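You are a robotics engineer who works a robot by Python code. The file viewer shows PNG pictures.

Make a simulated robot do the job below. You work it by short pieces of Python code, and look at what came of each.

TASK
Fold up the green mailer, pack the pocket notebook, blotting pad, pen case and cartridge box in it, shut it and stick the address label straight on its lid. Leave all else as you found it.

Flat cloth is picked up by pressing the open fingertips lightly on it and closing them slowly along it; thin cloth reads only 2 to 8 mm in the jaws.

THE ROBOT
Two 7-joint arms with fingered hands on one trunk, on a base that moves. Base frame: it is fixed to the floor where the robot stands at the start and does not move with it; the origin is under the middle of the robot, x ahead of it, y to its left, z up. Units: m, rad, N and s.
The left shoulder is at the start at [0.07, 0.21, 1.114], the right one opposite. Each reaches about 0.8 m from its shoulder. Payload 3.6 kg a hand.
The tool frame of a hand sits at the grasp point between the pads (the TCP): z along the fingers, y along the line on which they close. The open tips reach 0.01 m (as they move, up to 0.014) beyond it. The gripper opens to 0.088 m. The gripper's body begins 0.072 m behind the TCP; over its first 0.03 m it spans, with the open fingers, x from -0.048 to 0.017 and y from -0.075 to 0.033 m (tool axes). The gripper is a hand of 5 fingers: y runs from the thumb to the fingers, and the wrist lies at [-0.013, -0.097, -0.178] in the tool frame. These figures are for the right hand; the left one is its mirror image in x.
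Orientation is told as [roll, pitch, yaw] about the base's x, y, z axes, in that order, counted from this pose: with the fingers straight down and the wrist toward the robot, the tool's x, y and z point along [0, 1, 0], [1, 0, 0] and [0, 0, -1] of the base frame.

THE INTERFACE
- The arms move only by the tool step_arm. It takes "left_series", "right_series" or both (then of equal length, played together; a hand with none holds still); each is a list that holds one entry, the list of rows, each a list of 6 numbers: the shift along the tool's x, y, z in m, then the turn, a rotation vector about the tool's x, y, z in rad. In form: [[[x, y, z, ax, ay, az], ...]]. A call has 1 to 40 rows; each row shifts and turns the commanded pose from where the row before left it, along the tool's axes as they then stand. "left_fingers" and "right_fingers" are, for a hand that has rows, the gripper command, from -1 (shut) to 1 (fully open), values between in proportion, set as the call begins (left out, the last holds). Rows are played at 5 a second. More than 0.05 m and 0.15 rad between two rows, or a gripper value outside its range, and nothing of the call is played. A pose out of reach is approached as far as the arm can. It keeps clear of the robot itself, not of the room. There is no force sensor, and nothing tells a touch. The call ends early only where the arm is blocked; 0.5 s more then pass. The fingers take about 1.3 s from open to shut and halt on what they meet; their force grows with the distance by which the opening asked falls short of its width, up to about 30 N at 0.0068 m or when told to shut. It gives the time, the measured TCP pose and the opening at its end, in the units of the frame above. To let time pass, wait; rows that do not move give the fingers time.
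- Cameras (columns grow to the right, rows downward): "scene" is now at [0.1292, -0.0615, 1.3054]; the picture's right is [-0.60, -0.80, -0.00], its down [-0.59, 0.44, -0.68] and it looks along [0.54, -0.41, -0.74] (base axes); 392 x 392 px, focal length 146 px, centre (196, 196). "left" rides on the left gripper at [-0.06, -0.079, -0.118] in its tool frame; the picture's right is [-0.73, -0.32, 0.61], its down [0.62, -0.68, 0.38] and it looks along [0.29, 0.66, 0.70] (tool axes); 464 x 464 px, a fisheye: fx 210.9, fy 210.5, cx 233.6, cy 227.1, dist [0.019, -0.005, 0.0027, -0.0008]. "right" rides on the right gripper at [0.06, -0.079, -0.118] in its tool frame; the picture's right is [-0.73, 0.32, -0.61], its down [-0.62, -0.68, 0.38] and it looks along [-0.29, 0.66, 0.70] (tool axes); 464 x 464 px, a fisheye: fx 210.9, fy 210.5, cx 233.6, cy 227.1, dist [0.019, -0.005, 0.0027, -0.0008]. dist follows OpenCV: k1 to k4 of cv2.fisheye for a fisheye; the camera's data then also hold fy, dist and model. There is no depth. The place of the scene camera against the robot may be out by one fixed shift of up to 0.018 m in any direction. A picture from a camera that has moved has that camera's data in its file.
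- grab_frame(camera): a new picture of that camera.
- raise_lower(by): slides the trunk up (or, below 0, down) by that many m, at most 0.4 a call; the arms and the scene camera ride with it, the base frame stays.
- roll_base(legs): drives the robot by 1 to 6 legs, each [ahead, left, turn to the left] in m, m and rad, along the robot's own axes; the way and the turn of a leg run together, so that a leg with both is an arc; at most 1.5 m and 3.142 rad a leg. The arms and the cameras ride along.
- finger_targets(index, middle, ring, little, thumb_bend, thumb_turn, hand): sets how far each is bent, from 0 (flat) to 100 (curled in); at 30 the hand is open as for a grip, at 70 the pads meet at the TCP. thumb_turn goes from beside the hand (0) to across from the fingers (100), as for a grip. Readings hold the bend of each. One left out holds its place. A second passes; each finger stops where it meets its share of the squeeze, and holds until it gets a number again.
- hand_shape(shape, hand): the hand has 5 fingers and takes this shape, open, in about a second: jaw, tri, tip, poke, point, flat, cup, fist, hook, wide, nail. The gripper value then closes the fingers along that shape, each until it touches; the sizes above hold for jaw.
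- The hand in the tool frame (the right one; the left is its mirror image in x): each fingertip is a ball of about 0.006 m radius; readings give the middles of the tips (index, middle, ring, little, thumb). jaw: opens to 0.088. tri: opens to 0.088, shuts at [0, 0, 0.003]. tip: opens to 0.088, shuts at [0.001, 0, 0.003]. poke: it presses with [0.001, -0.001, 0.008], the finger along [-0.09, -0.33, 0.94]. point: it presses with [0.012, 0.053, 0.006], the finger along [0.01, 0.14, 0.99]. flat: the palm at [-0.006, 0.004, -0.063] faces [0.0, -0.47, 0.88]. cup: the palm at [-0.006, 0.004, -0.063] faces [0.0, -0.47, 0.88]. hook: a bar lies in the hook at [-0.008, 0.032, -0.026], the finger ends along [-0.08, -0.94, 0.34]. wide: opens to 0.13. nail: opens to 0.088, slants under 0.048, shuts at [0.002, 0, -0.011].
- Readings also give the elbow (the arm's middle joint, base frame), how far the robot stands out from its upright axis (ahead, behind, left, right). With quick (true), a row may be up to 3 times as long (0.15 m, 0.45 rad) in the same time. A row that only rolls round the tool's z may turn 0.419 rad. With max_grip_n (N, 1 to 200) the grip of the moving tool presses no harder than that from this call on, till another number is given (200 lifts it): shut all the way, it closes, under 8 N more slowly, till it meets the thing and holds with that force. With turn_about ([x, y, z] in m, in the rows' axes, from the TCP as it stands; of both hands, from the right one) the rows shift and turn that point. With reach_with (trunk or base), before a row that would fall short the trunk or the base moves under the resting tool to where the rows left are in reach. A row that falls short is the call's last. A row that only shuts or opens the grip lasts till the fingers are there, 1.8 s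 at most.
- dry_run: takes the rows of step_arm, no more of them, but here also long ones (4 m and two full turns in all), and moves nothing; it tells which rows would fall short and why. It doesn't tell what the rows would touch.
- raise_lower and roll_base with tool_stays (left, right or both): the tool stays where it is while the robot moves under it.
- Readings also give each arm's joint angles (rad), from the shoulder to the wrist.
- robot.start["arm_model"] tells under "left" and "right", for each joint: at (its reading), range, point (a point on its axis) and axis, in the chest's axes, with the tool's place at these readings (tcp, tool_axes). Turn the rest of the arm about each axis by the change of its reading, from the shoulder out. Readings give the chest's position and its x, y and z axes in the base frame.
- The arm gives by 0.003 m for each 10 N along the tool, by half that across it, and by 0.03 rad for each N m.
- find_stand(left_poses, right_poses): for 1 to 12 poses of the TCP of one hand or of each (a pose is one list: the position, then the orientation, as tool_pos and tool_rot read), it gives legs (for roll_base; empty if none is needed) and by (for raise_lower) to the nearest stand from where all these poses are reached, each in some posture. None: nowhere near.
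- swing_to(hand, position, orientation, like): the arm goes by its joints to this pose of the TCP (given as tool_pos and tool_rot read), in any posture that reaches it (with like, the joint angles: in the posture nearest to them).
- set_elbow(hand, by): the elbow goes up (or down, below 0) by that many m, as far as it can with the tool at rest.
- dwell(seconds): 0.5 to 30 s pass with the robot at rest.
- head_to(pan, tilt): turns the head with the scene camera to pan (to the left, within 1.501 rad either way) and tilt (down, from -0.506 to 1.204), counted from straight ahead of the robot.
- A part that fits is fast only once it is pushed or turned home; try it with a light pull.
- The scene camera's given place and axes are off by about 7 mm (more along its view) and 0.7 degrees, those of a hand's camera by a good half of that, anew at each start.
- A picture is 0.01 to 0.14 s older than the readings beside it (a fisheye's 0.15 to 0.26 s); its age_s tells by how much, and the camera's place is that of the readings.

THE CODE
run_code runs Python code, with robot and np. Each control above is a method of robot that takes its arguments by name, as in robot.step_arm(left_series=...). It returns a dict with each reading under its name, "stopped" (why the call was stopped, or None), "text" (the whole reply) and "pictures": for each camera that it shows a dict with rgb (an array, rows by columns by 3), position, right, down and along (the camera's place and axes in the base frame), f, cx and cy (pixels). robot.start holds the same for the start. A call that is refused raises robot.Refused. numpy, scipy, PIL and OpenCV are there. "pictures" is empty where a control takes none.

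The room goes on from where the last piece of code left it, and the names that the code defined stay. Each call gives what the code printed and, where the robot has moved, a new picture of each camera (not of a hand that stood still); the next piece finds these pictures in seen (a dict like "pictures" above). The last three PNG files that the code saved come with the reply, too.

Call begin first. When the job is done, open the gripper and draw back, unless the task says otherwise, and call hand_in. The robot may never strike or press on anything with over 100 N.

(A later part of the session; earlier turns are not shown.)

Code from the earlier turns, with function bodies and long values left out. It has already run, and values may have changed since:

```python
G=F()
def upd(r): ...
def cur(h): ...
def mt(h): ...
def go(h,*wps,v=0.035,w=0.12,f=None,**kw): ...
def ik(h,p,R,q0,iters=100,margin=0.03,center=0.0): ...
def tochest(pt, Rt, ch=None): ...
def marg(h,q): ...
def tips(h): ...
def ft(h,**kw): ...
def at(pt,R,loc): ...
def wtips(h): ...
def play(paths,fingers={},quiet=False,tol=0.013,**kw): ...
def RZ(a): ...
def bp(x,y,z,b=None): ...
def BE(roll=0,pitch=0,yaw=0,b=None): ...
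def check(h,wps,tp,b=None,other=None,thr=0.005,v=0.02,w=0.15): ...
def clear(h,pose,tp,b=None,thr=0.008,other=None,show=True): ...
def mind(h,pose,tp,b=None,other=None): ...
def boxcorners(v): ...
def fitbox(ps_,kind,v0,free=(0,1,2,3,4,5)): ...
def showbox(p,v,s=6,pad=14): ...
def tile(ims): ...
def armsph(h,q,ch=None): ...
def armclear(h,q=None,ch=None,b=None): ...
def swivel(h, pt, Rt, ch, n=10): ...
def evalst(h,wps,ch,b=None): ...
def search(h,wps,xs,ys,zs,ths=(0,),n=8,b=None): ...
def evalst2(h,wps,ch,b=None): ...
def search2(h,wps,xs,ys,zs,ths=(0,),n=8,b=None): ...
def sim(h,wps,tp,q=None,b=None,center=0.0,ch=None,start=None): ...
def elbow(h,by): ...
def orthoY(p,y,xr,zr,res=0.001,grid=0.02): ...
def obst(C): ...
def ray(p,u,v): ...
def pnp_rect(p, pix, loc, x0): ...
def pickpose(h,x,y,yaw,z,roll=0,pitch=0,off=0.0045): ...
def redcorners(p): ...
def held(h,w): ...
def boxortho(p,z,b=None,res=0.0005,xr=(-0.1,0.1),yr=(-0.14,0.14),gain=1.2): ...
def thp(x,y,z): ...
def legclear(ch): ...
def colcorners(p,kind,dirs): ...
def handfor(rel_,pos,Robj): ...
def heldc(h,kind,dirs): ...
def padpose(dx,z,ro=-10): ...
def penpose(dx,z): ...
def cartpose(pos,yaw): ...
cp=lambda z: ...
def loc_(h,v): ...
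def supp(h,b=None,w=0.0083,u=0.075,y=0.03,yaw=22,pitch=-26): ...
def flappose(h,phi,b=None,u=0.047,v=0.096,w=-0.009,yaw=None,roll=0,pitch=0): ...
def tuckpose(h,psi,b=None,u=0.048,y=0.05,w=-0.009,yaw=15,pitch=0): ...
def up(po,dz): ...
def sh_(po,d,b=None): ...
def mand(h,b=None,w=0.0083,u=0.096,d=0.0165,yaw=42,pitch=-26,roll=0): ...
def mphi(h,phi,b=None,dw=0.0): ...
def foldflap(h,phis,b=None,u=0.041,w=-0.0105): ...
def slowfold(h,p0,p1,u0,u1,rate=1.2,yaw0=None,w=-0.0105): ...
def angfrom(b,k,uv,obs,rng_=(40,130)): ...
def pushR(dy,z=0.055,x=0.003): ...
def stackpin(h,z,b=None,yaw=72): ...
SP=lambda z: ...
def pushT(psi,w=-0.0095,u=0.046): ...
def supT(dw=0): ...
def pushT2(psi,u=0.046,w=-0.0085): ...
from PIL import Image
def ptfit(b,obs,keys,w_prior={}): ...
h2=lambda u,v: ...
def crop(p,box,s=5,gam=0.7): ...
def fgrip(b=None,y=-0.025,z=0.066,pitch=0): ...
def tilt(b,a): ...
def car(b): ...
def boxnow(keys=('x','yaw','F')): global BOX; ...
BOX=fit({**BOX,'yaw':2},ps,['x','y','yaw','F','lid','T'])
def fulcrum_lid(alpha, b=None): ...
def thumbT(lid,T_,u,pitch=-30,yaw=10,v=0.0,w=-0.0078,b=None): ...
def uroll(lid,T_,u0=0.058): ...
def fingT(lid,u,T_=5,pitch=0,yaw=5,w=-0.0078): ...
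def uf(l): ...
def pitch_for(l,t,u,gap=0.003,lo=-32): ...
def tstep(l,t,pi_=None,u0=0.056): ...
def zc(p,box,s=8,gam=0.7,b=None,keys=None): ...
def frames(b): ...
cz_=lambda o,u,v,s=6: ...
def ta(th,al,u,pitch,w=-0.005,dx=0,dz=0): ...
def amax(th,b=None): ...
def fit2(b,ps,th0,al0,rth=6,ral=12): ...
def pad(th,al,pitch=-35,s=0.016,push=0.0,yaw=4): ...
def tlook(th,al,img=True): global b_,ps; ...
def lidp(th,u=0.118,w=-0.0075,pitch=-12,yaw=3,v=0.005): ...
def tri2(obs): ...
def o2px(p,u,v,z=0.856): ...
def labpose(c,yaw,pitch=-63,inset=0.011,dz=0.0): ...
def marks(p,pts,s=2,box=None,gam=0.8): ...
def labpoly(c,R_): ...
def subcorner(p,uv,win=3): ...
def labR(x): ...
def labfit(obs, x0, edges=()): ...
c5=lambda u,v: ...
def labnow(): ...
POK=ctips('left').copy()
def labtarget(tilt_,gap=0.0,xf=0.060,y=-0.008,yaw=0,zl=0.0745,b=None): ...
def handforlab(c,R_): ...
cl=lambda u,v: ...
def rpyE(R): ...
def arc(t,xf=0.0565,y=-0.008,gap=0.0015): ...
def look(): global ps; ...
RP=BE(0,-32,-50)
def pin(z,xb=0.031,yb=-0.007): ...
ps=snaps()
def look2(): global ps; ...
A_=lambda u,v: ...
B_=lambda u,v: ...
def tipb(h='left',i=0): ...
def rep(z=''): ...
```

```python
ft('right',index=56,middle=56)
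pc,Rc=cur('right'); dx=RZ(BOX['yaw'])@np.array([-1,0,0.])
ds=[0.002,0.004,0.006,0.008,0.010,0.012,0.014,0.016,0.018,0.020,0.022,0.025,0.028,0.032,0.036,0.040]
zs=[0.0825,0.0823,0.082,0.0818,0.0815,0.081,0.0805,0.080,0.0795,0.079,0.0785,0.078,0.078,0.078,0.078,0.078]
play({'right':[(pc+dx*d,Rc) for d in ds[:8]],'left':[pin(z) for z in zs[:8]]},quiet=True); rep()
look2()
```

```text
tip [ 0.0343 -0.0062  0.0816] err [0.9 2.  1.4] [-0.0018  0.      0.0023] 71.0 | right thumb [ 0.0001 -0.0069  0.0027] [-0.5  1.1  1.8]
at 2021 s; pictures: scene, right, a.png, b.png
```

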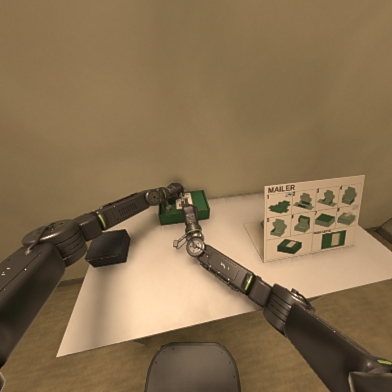

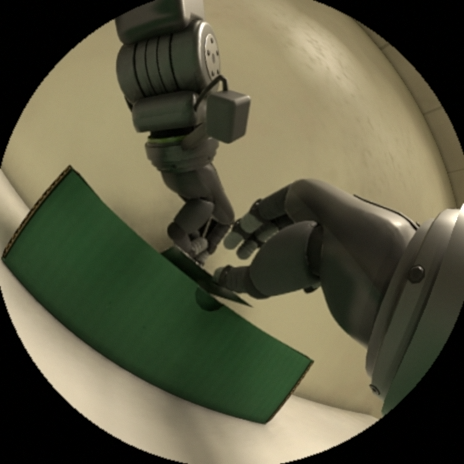

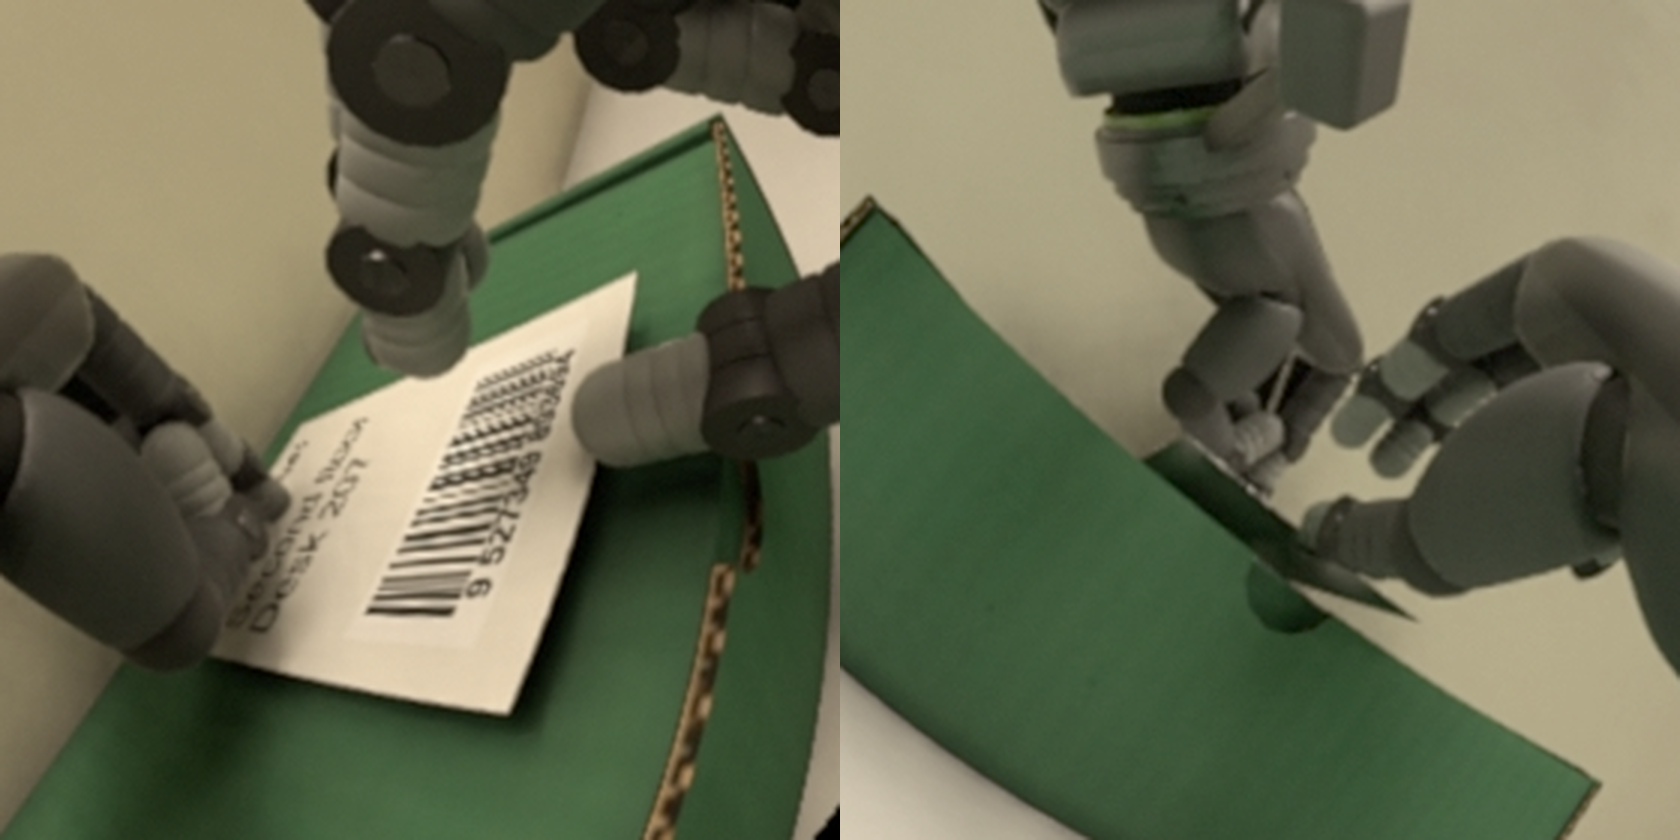

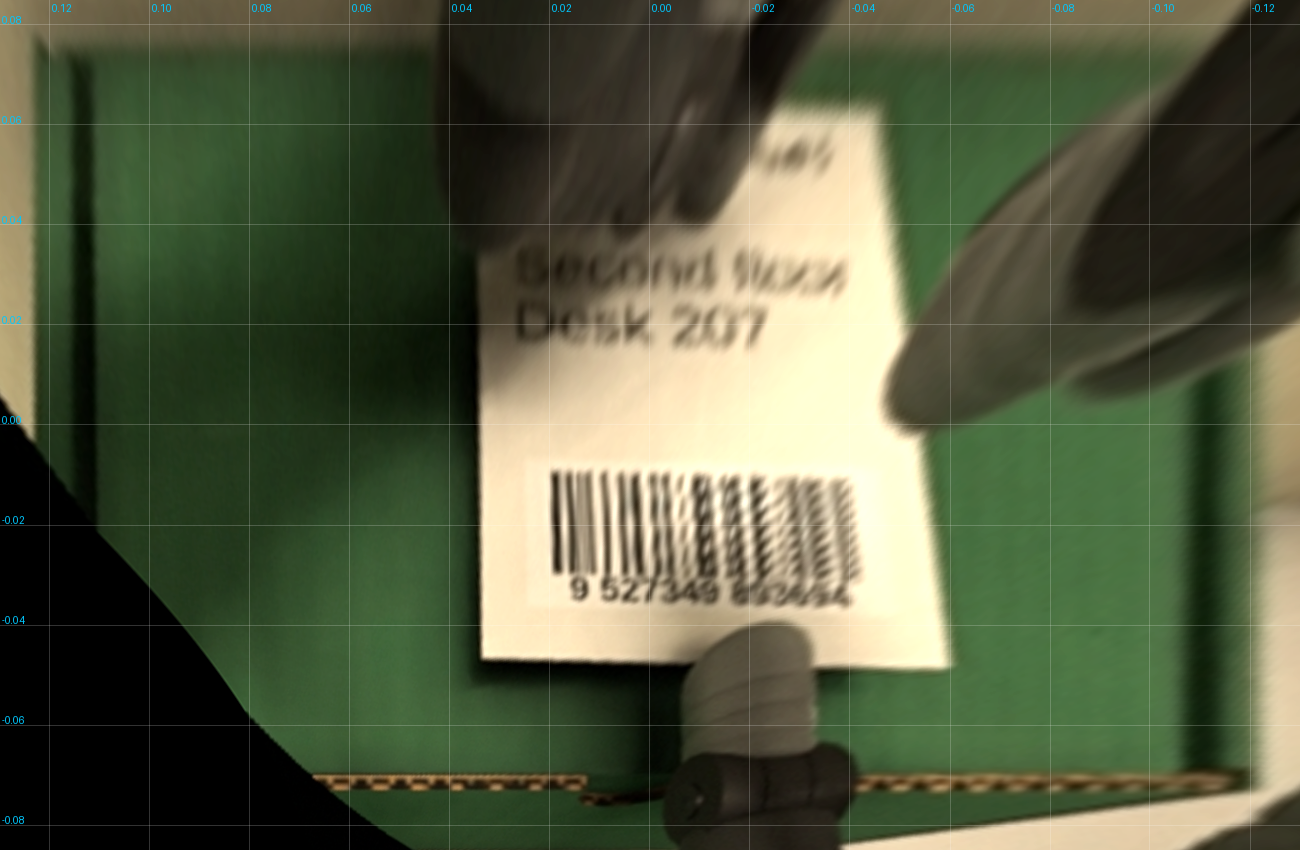

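```python
play({'right':[(pc+dx*d,Rc) for d in ds[8:]],'left':[pin(z) for z in zs[8:]]},quiet=True); upd(robot.dwell(seconds=0.5)); rep()
look2()
```

```text
tip [ 0.0366 -0.0072  0.0809] err [0.4 2.3 1.3] [-0.0005  0.0031  0.0026] 68.0 | right thumb [ 0.     -0.0063  0.0026] [0.2 1.2 2.3]
at 2024 s; pictures: scene, right, left, a.png, b.png
```

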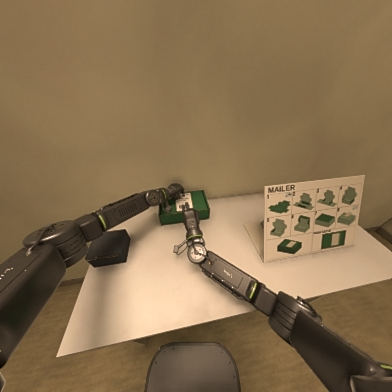

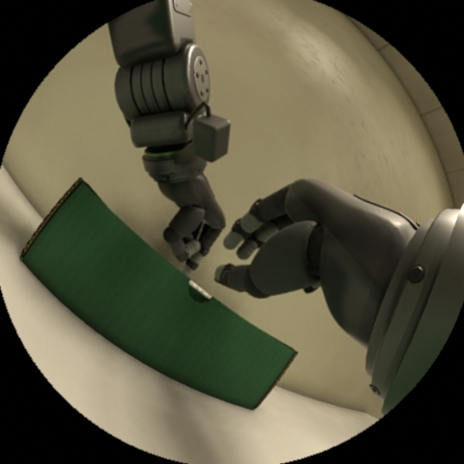

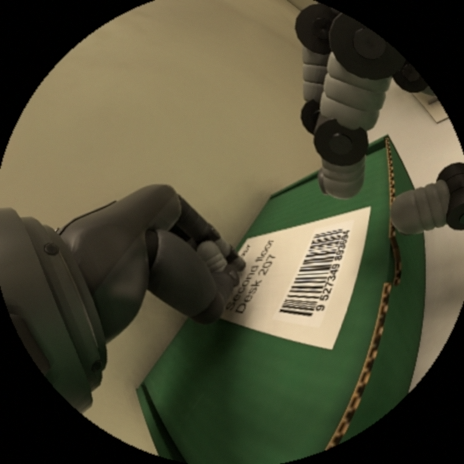

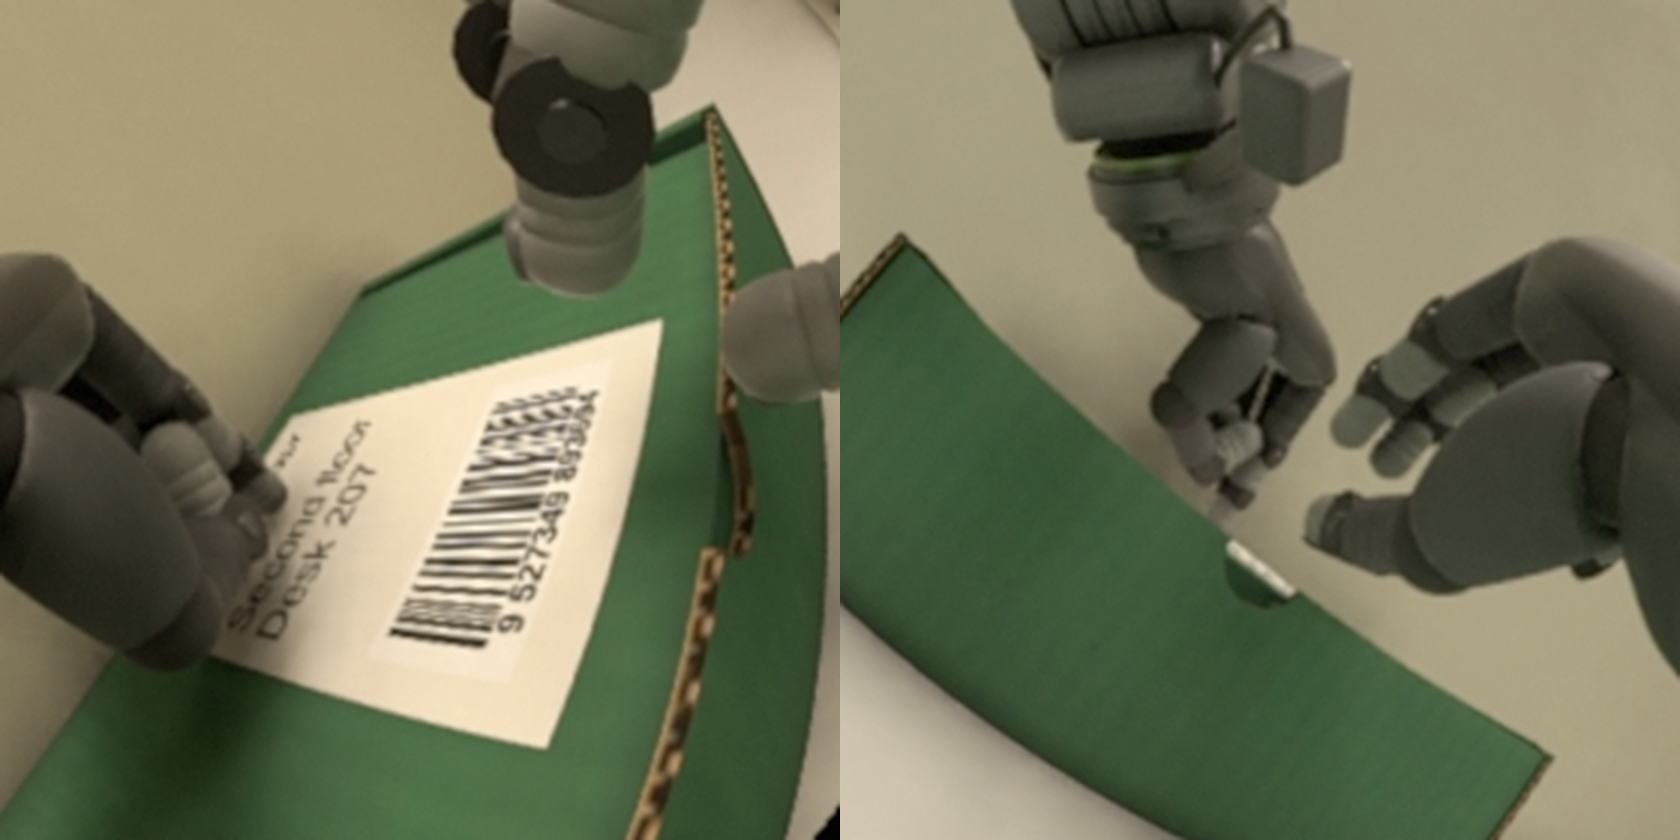

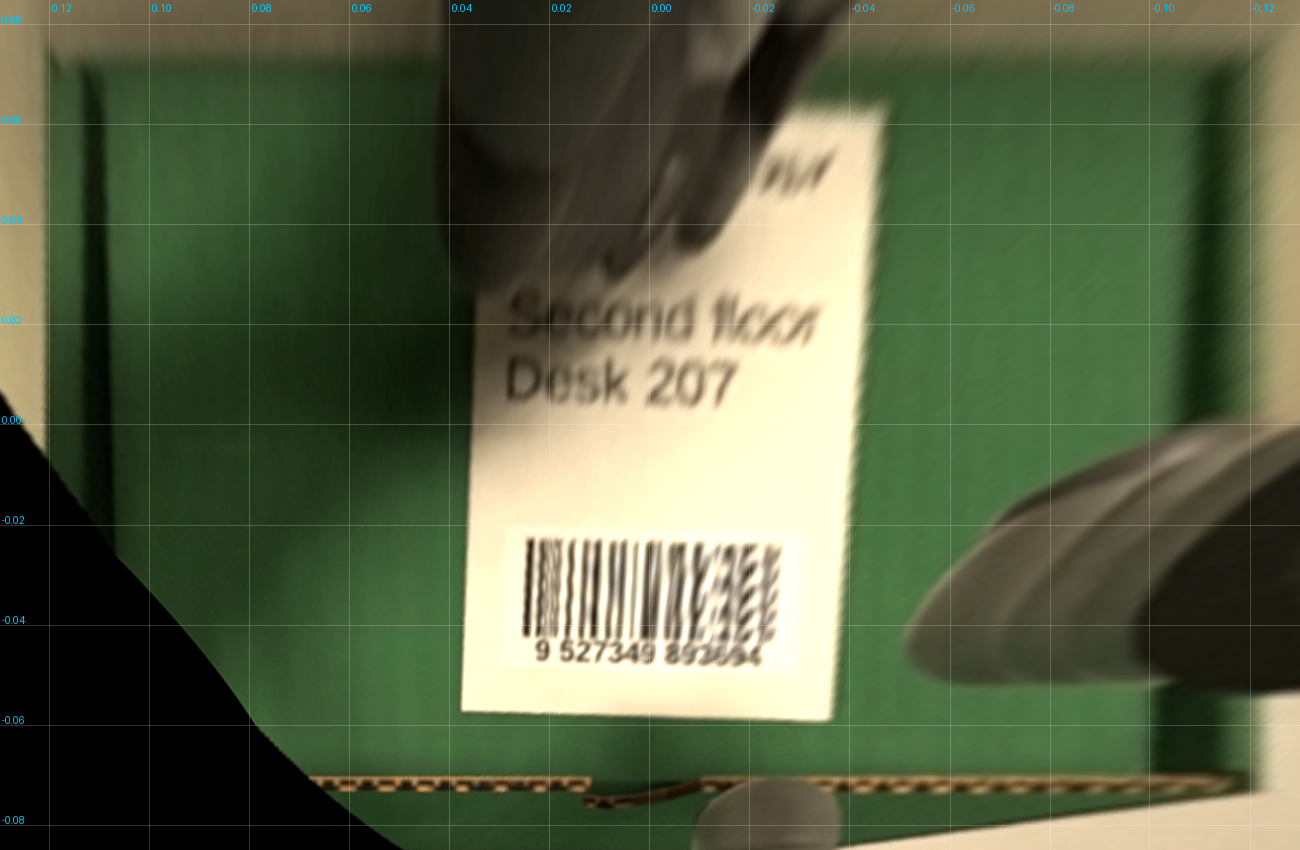

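```python
pc2,Rc=cur('right')
vw=(bp(-0.17,-0.06,0.19),BE(0,-50,15))
w_=[(pc2+dx*0.03+[0,0,0.01],Rc),vw]
sim('right',w_,tips('right')); check('right',w_,tips('right'),other=('left',mt('left'),POK),thr=0.02)
go('left',pin(0.076),v=0.002,w=0.02,quiet=True); upd(robot.dwell(seconds=1.5)); rep()
look2()
```

```text
0 ok [ 0.4   0.27 -1.03  1.63 -1.38 -0.79  1.7 ] marg 0.63 arm {'table': 43} hand {'F': 24, 'lid': 30, 'T': 30}
1 ok [ 0.55  0.72 -0.98  2.21 -0.36 -0.78  1.16] marg 0.31 arm {'table': 57} hand {}
right check: clear
 tip [ 0.0367 -0.0081  0.079 ] err [0.2 1.9 1.9] [-0.0006  0.0033  0.0034] 68.0 | right thumb [ 0.     -0.0063  0.0026] [0.1 1.  2.4]
at 2026 s; pictures: scene, a.png, b.png
```

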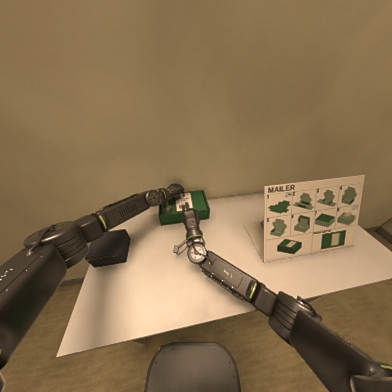

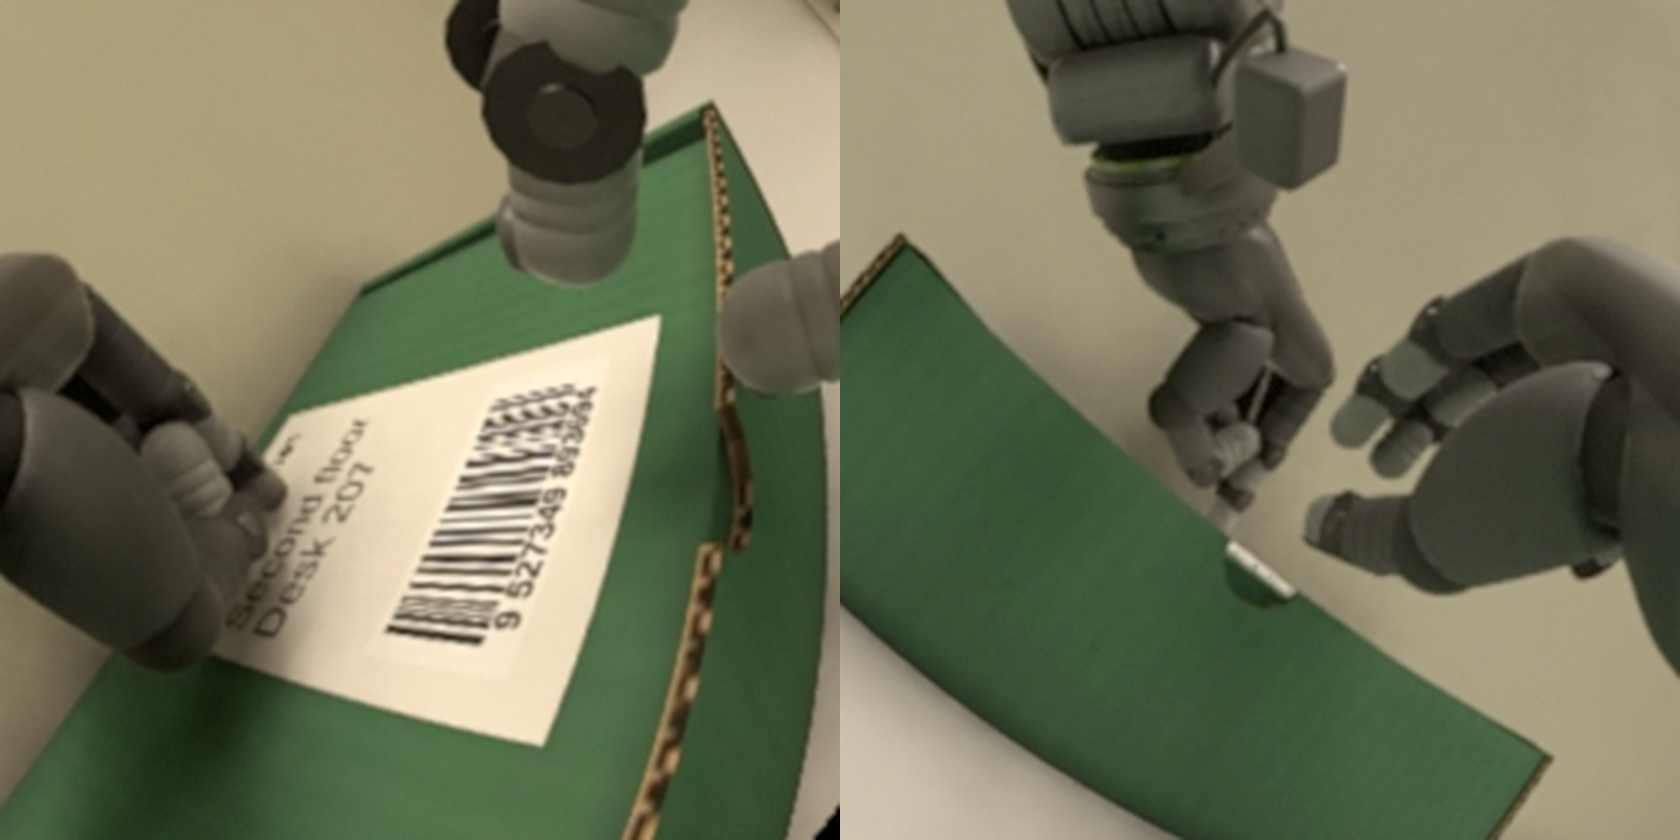

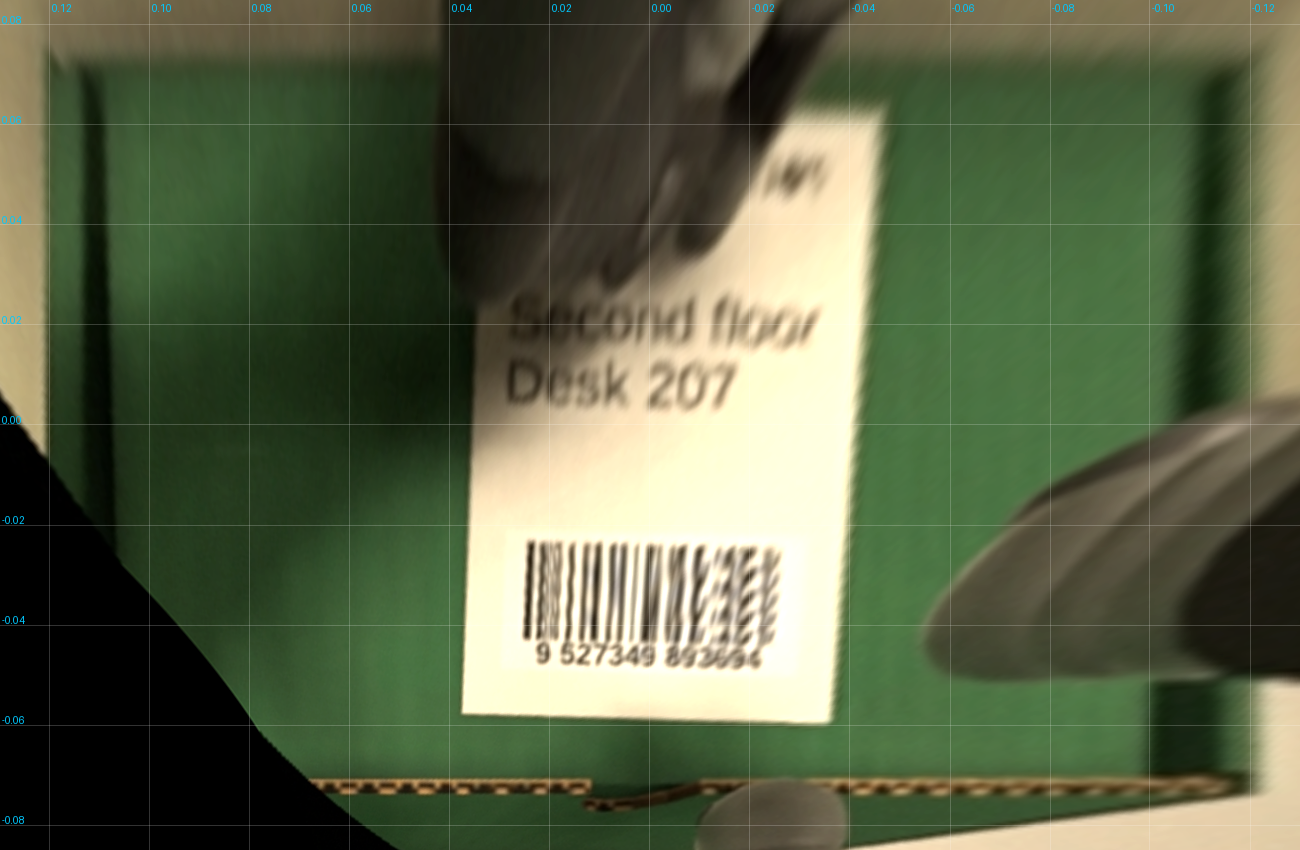

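```python
go('right',*w_,v=0.015,w=0.06)
go('left',pin(0.082),v=0.002,w=0.02,quiet=True); go('left',pin(0.105,xb=0.025),v=0.006,w=0.02,quiet=True); upd(robot.dwell(seconds=1.0)); rep()
look2()
Image.fromarray(boxortho(ps[2],0.075,res=0.0003,gain=1.2)).save('c.png')
```

```text
right t-pos [ 0.2917 -0.4491  0.9699] rpy [  0.  -49.9  16.6] err mm [-2.8  0.2 -0.1] rot err [-0.   0.1  0.2] w 0.0119 q [0.555, 0.71, -0.986, 2.217, -0.361, -0.799, 1.157] elb [-0.06 -0.75  0.95]
 tip [ 0.0296 -0.007   0.1069] err [1.6 1.3 0.7] [-0.0013  0.0009  0.0017] 71.0 | right thumb [ 0.     -0.0063  0.0026] [-2.4  0.1 -0.4]
at 2034 s; pictures: scene, right, left, a.png, b.png, c.png
```

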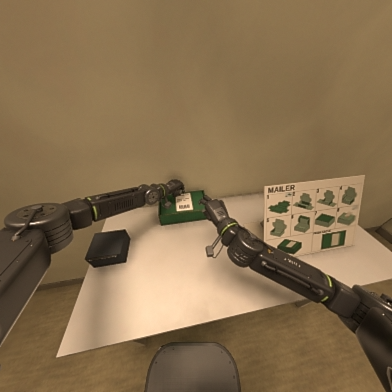

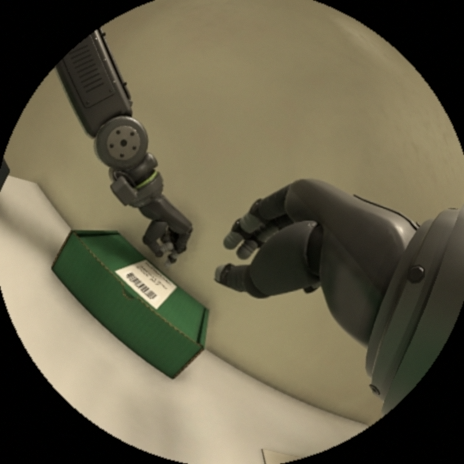

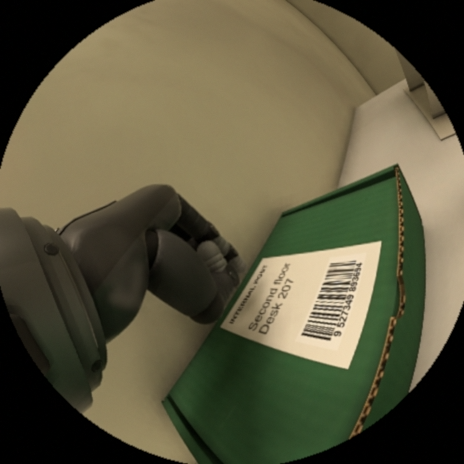

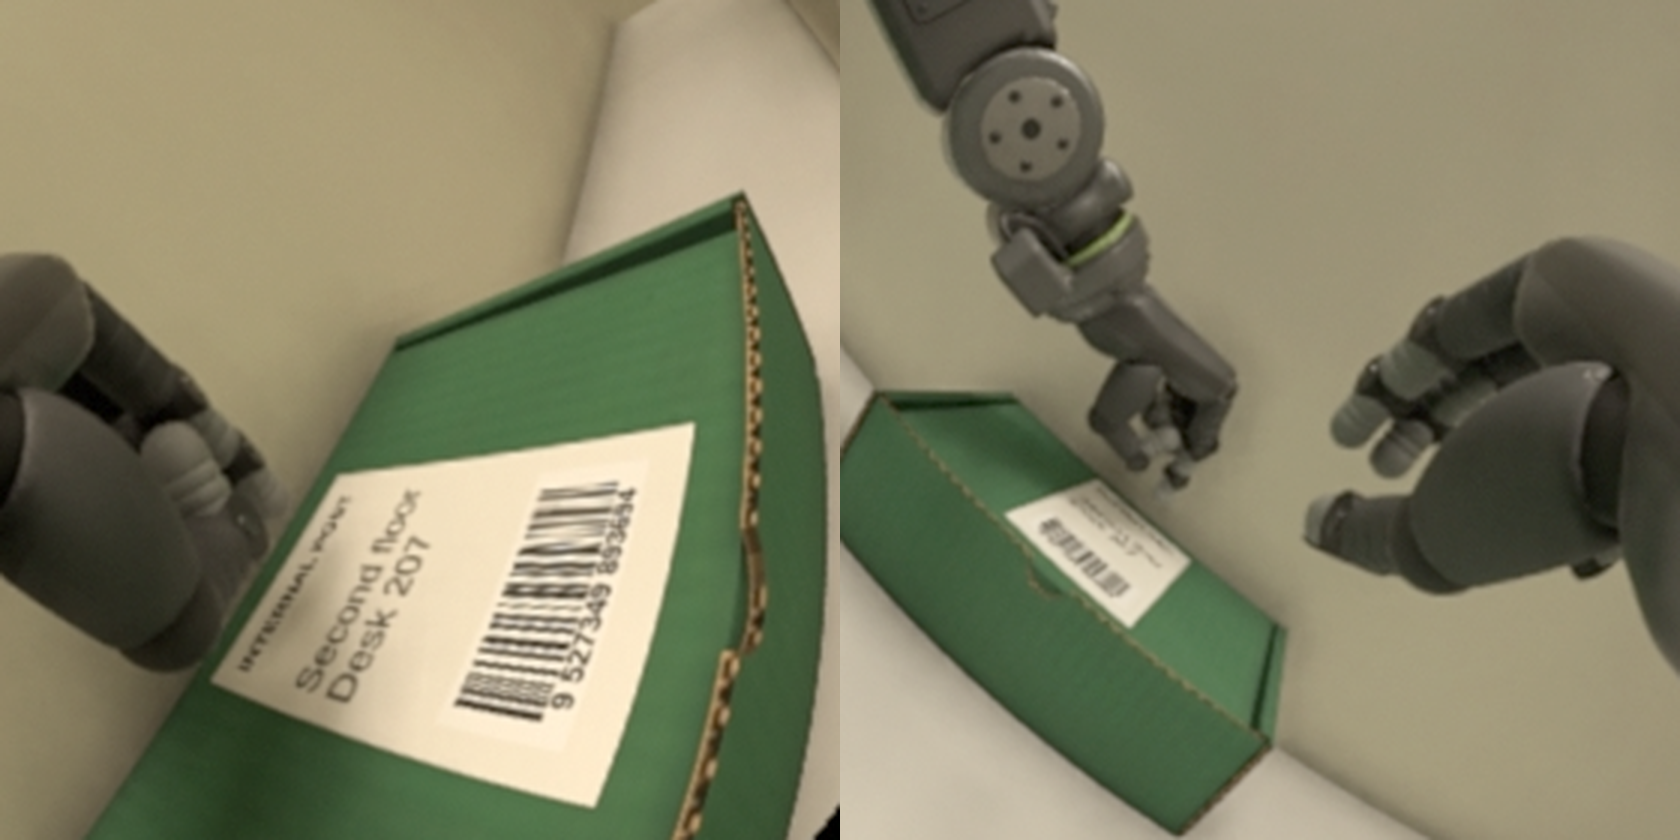

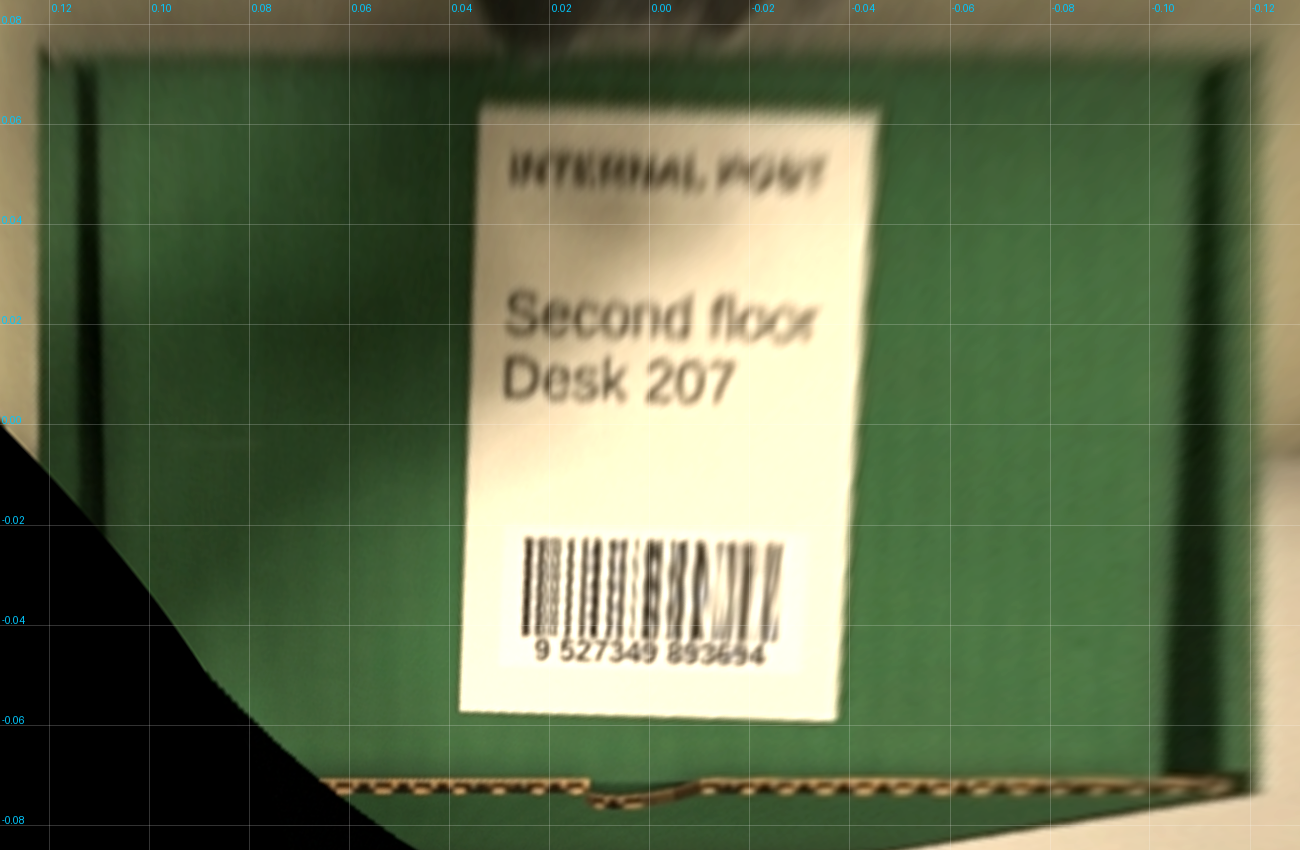

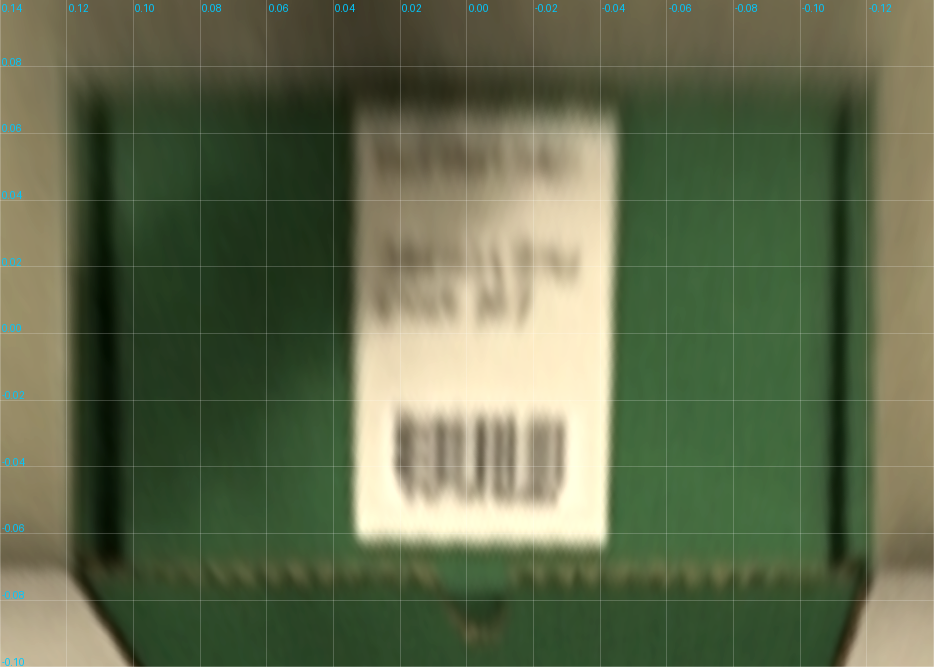

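```python
def pz(xb): return 0.076-(0.035-xb)*0.028
def ppose(xb,yb,z,R_): return at(bp(xb,yb,z),R_,loc_('left',POK[0]))
RQ=BE(0,-32,-32)
oth=('right',mt('right'),tips('right'))
q=np.array(G.r['left_joint angles'])
for R_,nm in ((RP,'RP'),(RQ,'RQ'),(BE(10,-32,-30),'R10')):
  for xb,yb in [(0.046,0.022),(0.046,-0.030),(0,-0.003),(-0.042,0.024),(-0.042,-0.028)]:
    pn=ppose(xb,yb,pz(xb)+0.003,R_); m=mind('left',pn,POK,BOX,oth)
    q1,o=ik('left',*tochest(*pn,None),q,center=0,iters=100)
    print(nm,xb,yb,{k:m[k] for k in ('wall','hand','lid','table','disp')},clear('left',pn,POK,BOX,thr=0.01,show=False),o,round(marg('left',q1),2),armclear('left',q1,None,None))
```

```text
RP 0.046 0.022 {'wall': 4, 'hand': 141, 'lid': -2, 'table': 73, 'disp': 102} ['wall: little 4, ring 7, palm 9', 'lid: index_tip -2, index 5'] True 0.81 {'card': 402, 'box': 47, 'wall': 67, 'table': 121, 'disp': 82}
RP 0.046 -0.03 {'wall': 3, 'hand': 101, 'lid': -2, 'table': 72, 'disp': 135} ['wall: little 3, ring 6, palm 8', 'lid: index_tip -2, index 5'] True 0.67 {'card': 356, 'box': 47, 'wall': 66, 'table': 121, 'disp': 98}
RP 0 -0.003 {'wall': 49, 'hand': 107, 'lid': -3, 'table': 71, 'disp': 106} ['lid: index_tip -3, index 4'] True 0.5 {'card': 364, 'box': 45, 'wall': 112, 'table': 120, 'disp': 106}
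RP -0.042 0.024 {'wall': 92, 'hand': 126, 'lid': -4, 'table': 70, 'disp': 88} ['lid: index_tip -4, index 4'] True 0.37 {'card': 378, 'box': 52, 'wall': 155, 'table': 119, 'disp': 90}
RP -0.042 -0.028 {'wall': 91, 'hand': 80, 'lid': -4, 'table': 70, 'disp': 124} ['lid: index_tip -4, index 4'] True 0.24 {'card': 329, 'box': 51, 'wall': 154, 'table': 119, 'disp': 125}
RQ 0.046 0.022 {'wall': 12, 'hand': 99, 'lid': -2, 'table': 73, 'disp': 119} ['lid: index_tip -2, index 5'] True 0.08 {'card': 368, 'box': 48, 'wall': 95, 'table': 121, 'disp': 121}
RQ 0.046 -0.03 {'wall': 10, 'hand': 66, 'lid': -2, 'table': 72, 'disp': 160} ['lid: index_tip -2, index 5'] False 0.03 {'card': 321, 'box': 48, 'wall': 94, 'table': 121, 'disp': 158}
RQ 0 -0.003 {'wall': 57, 'hand': 66, 'lid': -3, 'table': 71, 'disp': 137} ['lid: index_tip -3, index 4'] False 0.03 {'card': 334, 'box': 46, 'wall': 140, 'table': 118, 'disp': 135}
RQ -0.042 0.024 {'wall': 100, 'hand': 85, 'lid': -4, 'table': 70, 'disp': 116} ['lid: index_tip -4, index 4'] False 0.03 {'card': 348, 'box': 65, 'wall': 183, 'table': 118, 'disp': 116}
RQ -0.042 -0.028 {'wall': 98, 'hand': 40, 'lid': -4, 'table': 70, 'disp': 158} ['lid: index_tip -4, index 4'] False 0.03 {'card': 311, 'box': 56, 'wall': 177, 'table': 111, 'disp': 141}
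R10 0.046 0.022 {'wall': 15, 'hand': 84, 'lid': -2, 'table': 73, 'disp': 145} ['lid: index_tip -2, index 5'] False 0.03 {'card': 365, 'box': 37, 'wall': 102, 'table': 110, 'disp': 118}
R10 0.046 -0.03 {'wall': 14, 'hand': 59, 'lid': -2, 'table': 72, 'disp': 189} ['lid: index_tip -2, index 5'] False 0.03 {'card': 329, 'box': 32, 'wall': 93, 'table': 105, 'disp': 145}
R10 0 -0.003 {'wall': 60, 'hand': 49, 'lid': -3, 'table': 71, 'disp': 166} ['lid: index_tip -3, index 4'] False 0.03 {'card': 340, 'box': 32, 'wall': 145, 'table': 102, 'disp': 121}
R10 -0.042 0.024 {'wall': 103, 'hand': 67, 'lid': -4, 'table': 70, 'disp': 143} ['lid: index_tip -4, index 4'] False 0.03 {'card': 360, 'box': 59, 'wall': 200, 'table': 79, 'disp': 46}
R10 -0.042 -0.028 {'wall': 102, 'hand': 31, 'lid': -4, 'table': 70, 'disp': 188} ['lid: index_tip -4, index 4'] False 0.03 {'card': 265, 'box': 76, 'wall': 200, 'table': 47, 'disp': 110}
at 2034 s; pictures: none, as the robot has not moved
```

```python
def press(xb,yb,extra=0.0,R_=None,hold=0.6):
    R_=RP if R_ is None else R_
    go('left',ppose(xb,yb,0.092,R_),v=0.012,w=0.05,quiet=True)
    go('left',ppose(xb,yb,pz(xb)+0.006,R_),v=0.005,quiet=True)
    go('left',ppose(xb,yb,pz(xb)-extra,R_),v=0.002,quiet=True); upd(robot.dwell(seconds=hold)); rep((xb,yb))
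    go('left',ppose(xb,yb,pz(xb)+0.007,R_),v=0.003,quiet=True); go('left',ppose(xb,yb,0.094,R_),v=0.006,quiet=True)
for pt in [(0.0,-0.004),(0.030,0.020),(0.030,-0.029)]: press(*pt)
go('left',pin(0.105,xb=0.025),v=0.01,quiet=True); upd(robot.dwell(seconds=0.5))
look2()
```

```text
(0.0, -0.004) tip [ 0.0034 -0.0055  0.0791] err [-0.3  1.5  3. ] [-0.002   0.0023  0.0027] 71.0 | right thumb [ 0.     -0.0063  0.0026] [-2.8  0.5  0. ]
(0.03, 0.02) tip [0.0344 0.0211 0.0804] err [1.8 2.9 3.2] [-0.002   0.001   0.0016] 71.0 | right thumb [ 0.     -0.0063  0.0026] [-3.5  0.3 -0.3]
(0.03, -0.029) tip [ 0.0362 -0.0307  0.0787] err [2.7 2.  2.6] [-0.0025  0.0022  0.0036] 71.0 | right thumb [ 0.     -0.0063  0.0026] [-1.5 -0.3 -0.5]
at 2056 s; pictures: scene, a.png, b.png
```

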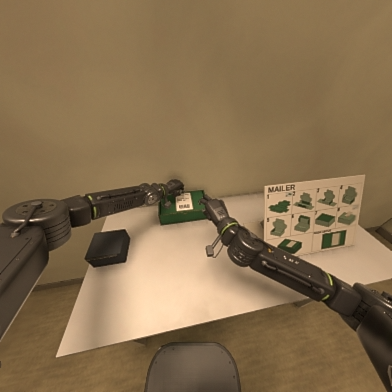

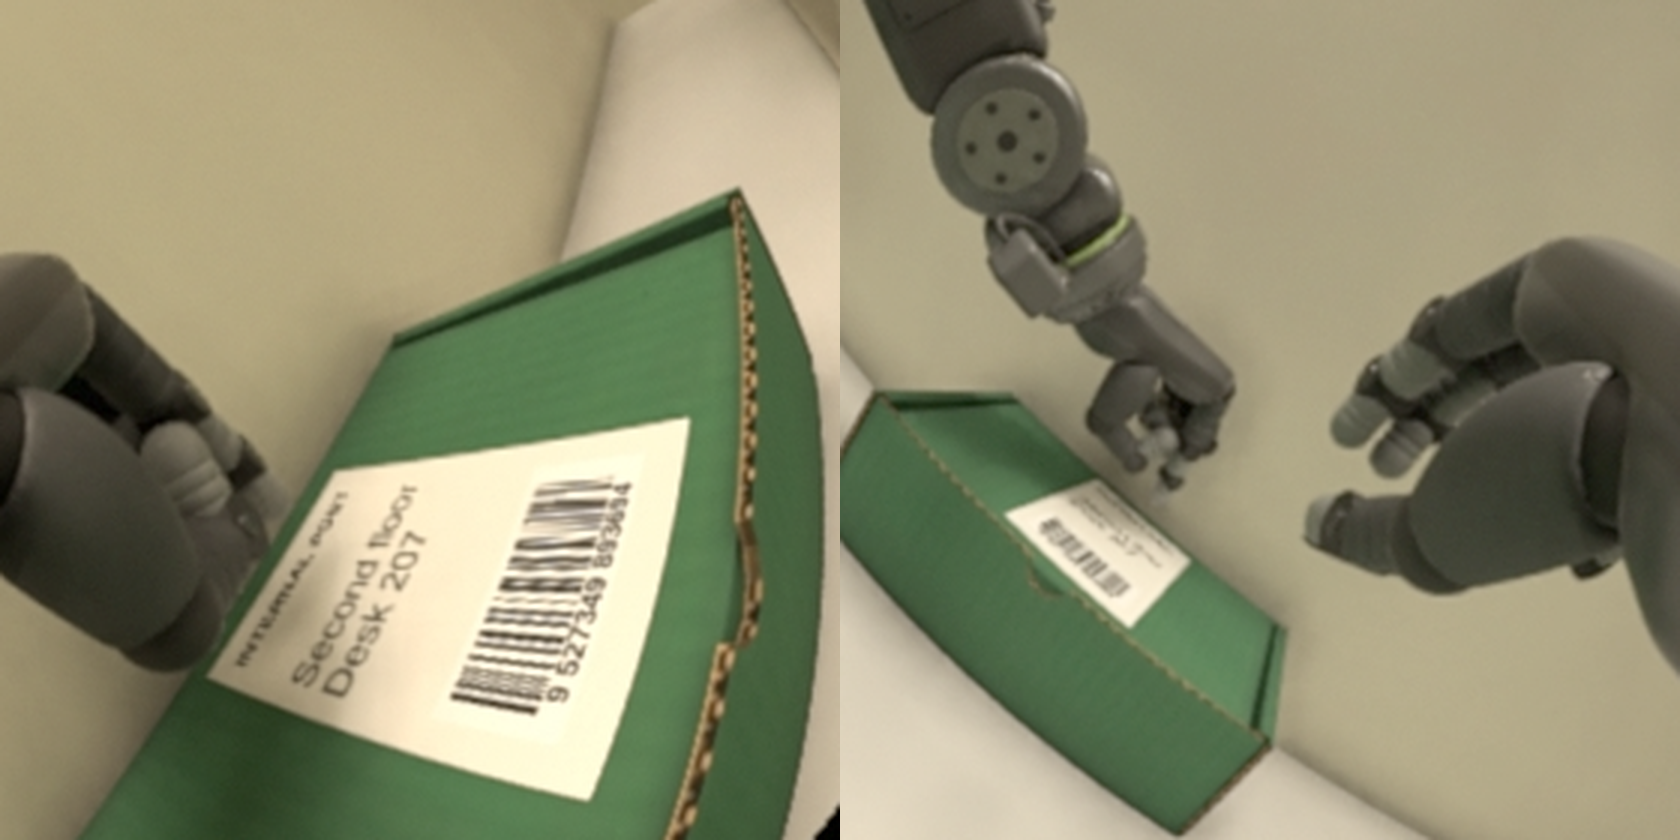

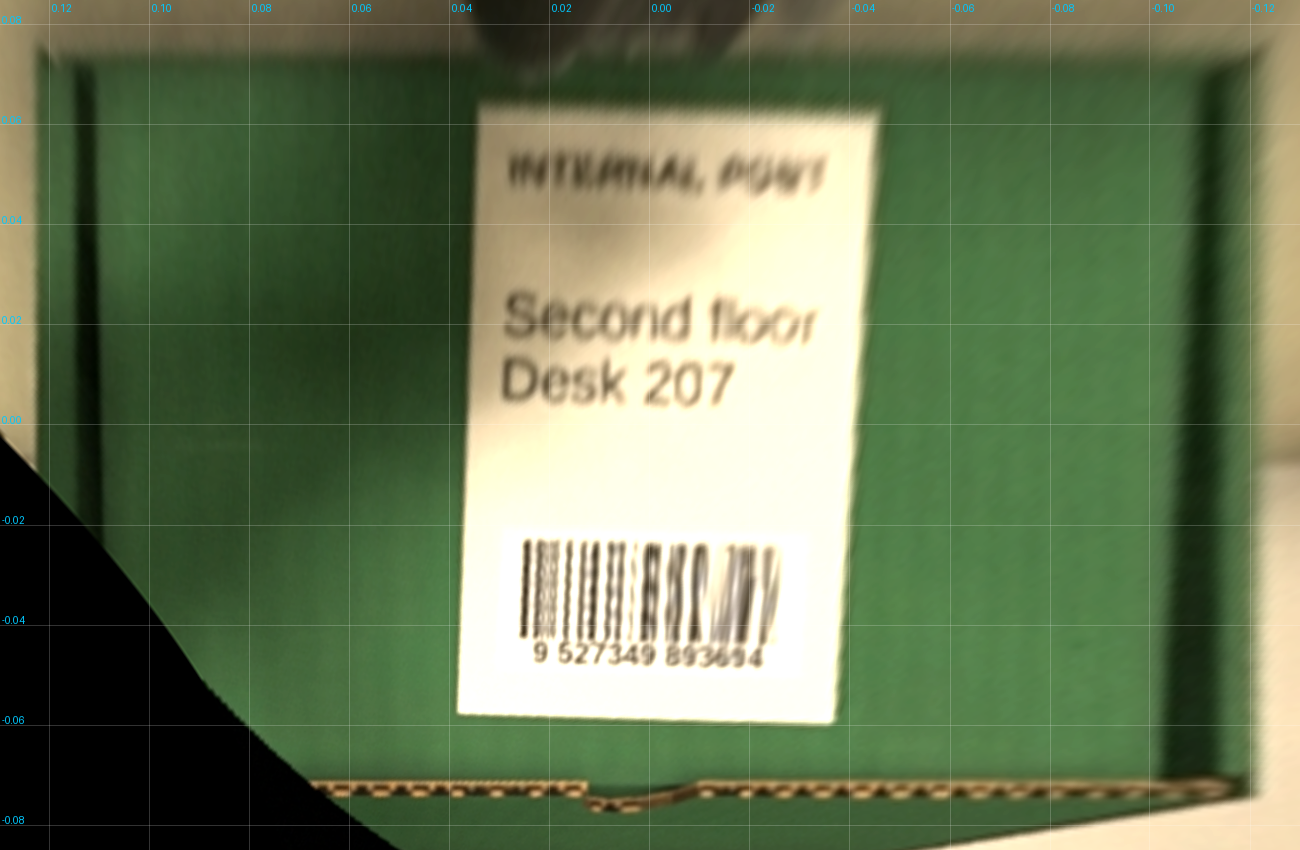

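```python
for pt in [(0.0,0.022),(0.0,-0.029),(-0.043,0.023),(-0.043,-0.003),(-0.043,-0.027)]: press(*pt)
go('left',ppose(-0.03,-0.01,0.105,RP),pin(0.105,xb=0.025),v=0.01,quiet=True); upd(robot.dwell(seconds=0.5))
look2()
```

```text
(0.0, 0.022) tip [0.0047 0.0227 0.0781] err [1.4 3.  3. ] [-0.0018  0.0011  0.0031] 71.0 | right thumb [ 0.     -0.0063  0.0026] [-1.6  0.6  0.1]
(0.0, -0.029) tip [ 0.0036 -0.0296  0.0785] err [0.1 1.8 2.3] [-0.0017  0.0019  0.0024] 71.0 | right thumb [ 0.     -0.0063  0.0026] [-3.3 -0.3  0.5]
(-0.043, 0.023) tip [-0.0385  0.0223  0.0765] err [1.7 2.8 2.1] [-0.0029  0.0019  0.003 ] 71.0 | right thumb [ 0.     -0.0063  0.0026] [-1.1 -0.3 -0.2]
(-0.043, -0.003) tip [-0.0398 -0.0022  0.0755] err [0.6 2.2 1.4] [-0.0017  0.0003  0.0024] 71.0 | right thumb [ 0.     -0.0063  0.0026] [-2.4 -0.3  0.2]
(-0.043, -0.027) tip [-0.041  -0.0233  0.0773] err [0.1 4.9 2.3] [-0.0022  0.0002  0.0013] 71.0 | right thumb [ 0.     -0.0063  0.0026] [-2.2  0.4  1.2]
at 2092 s; pictures: scene, a.png, b.png
```

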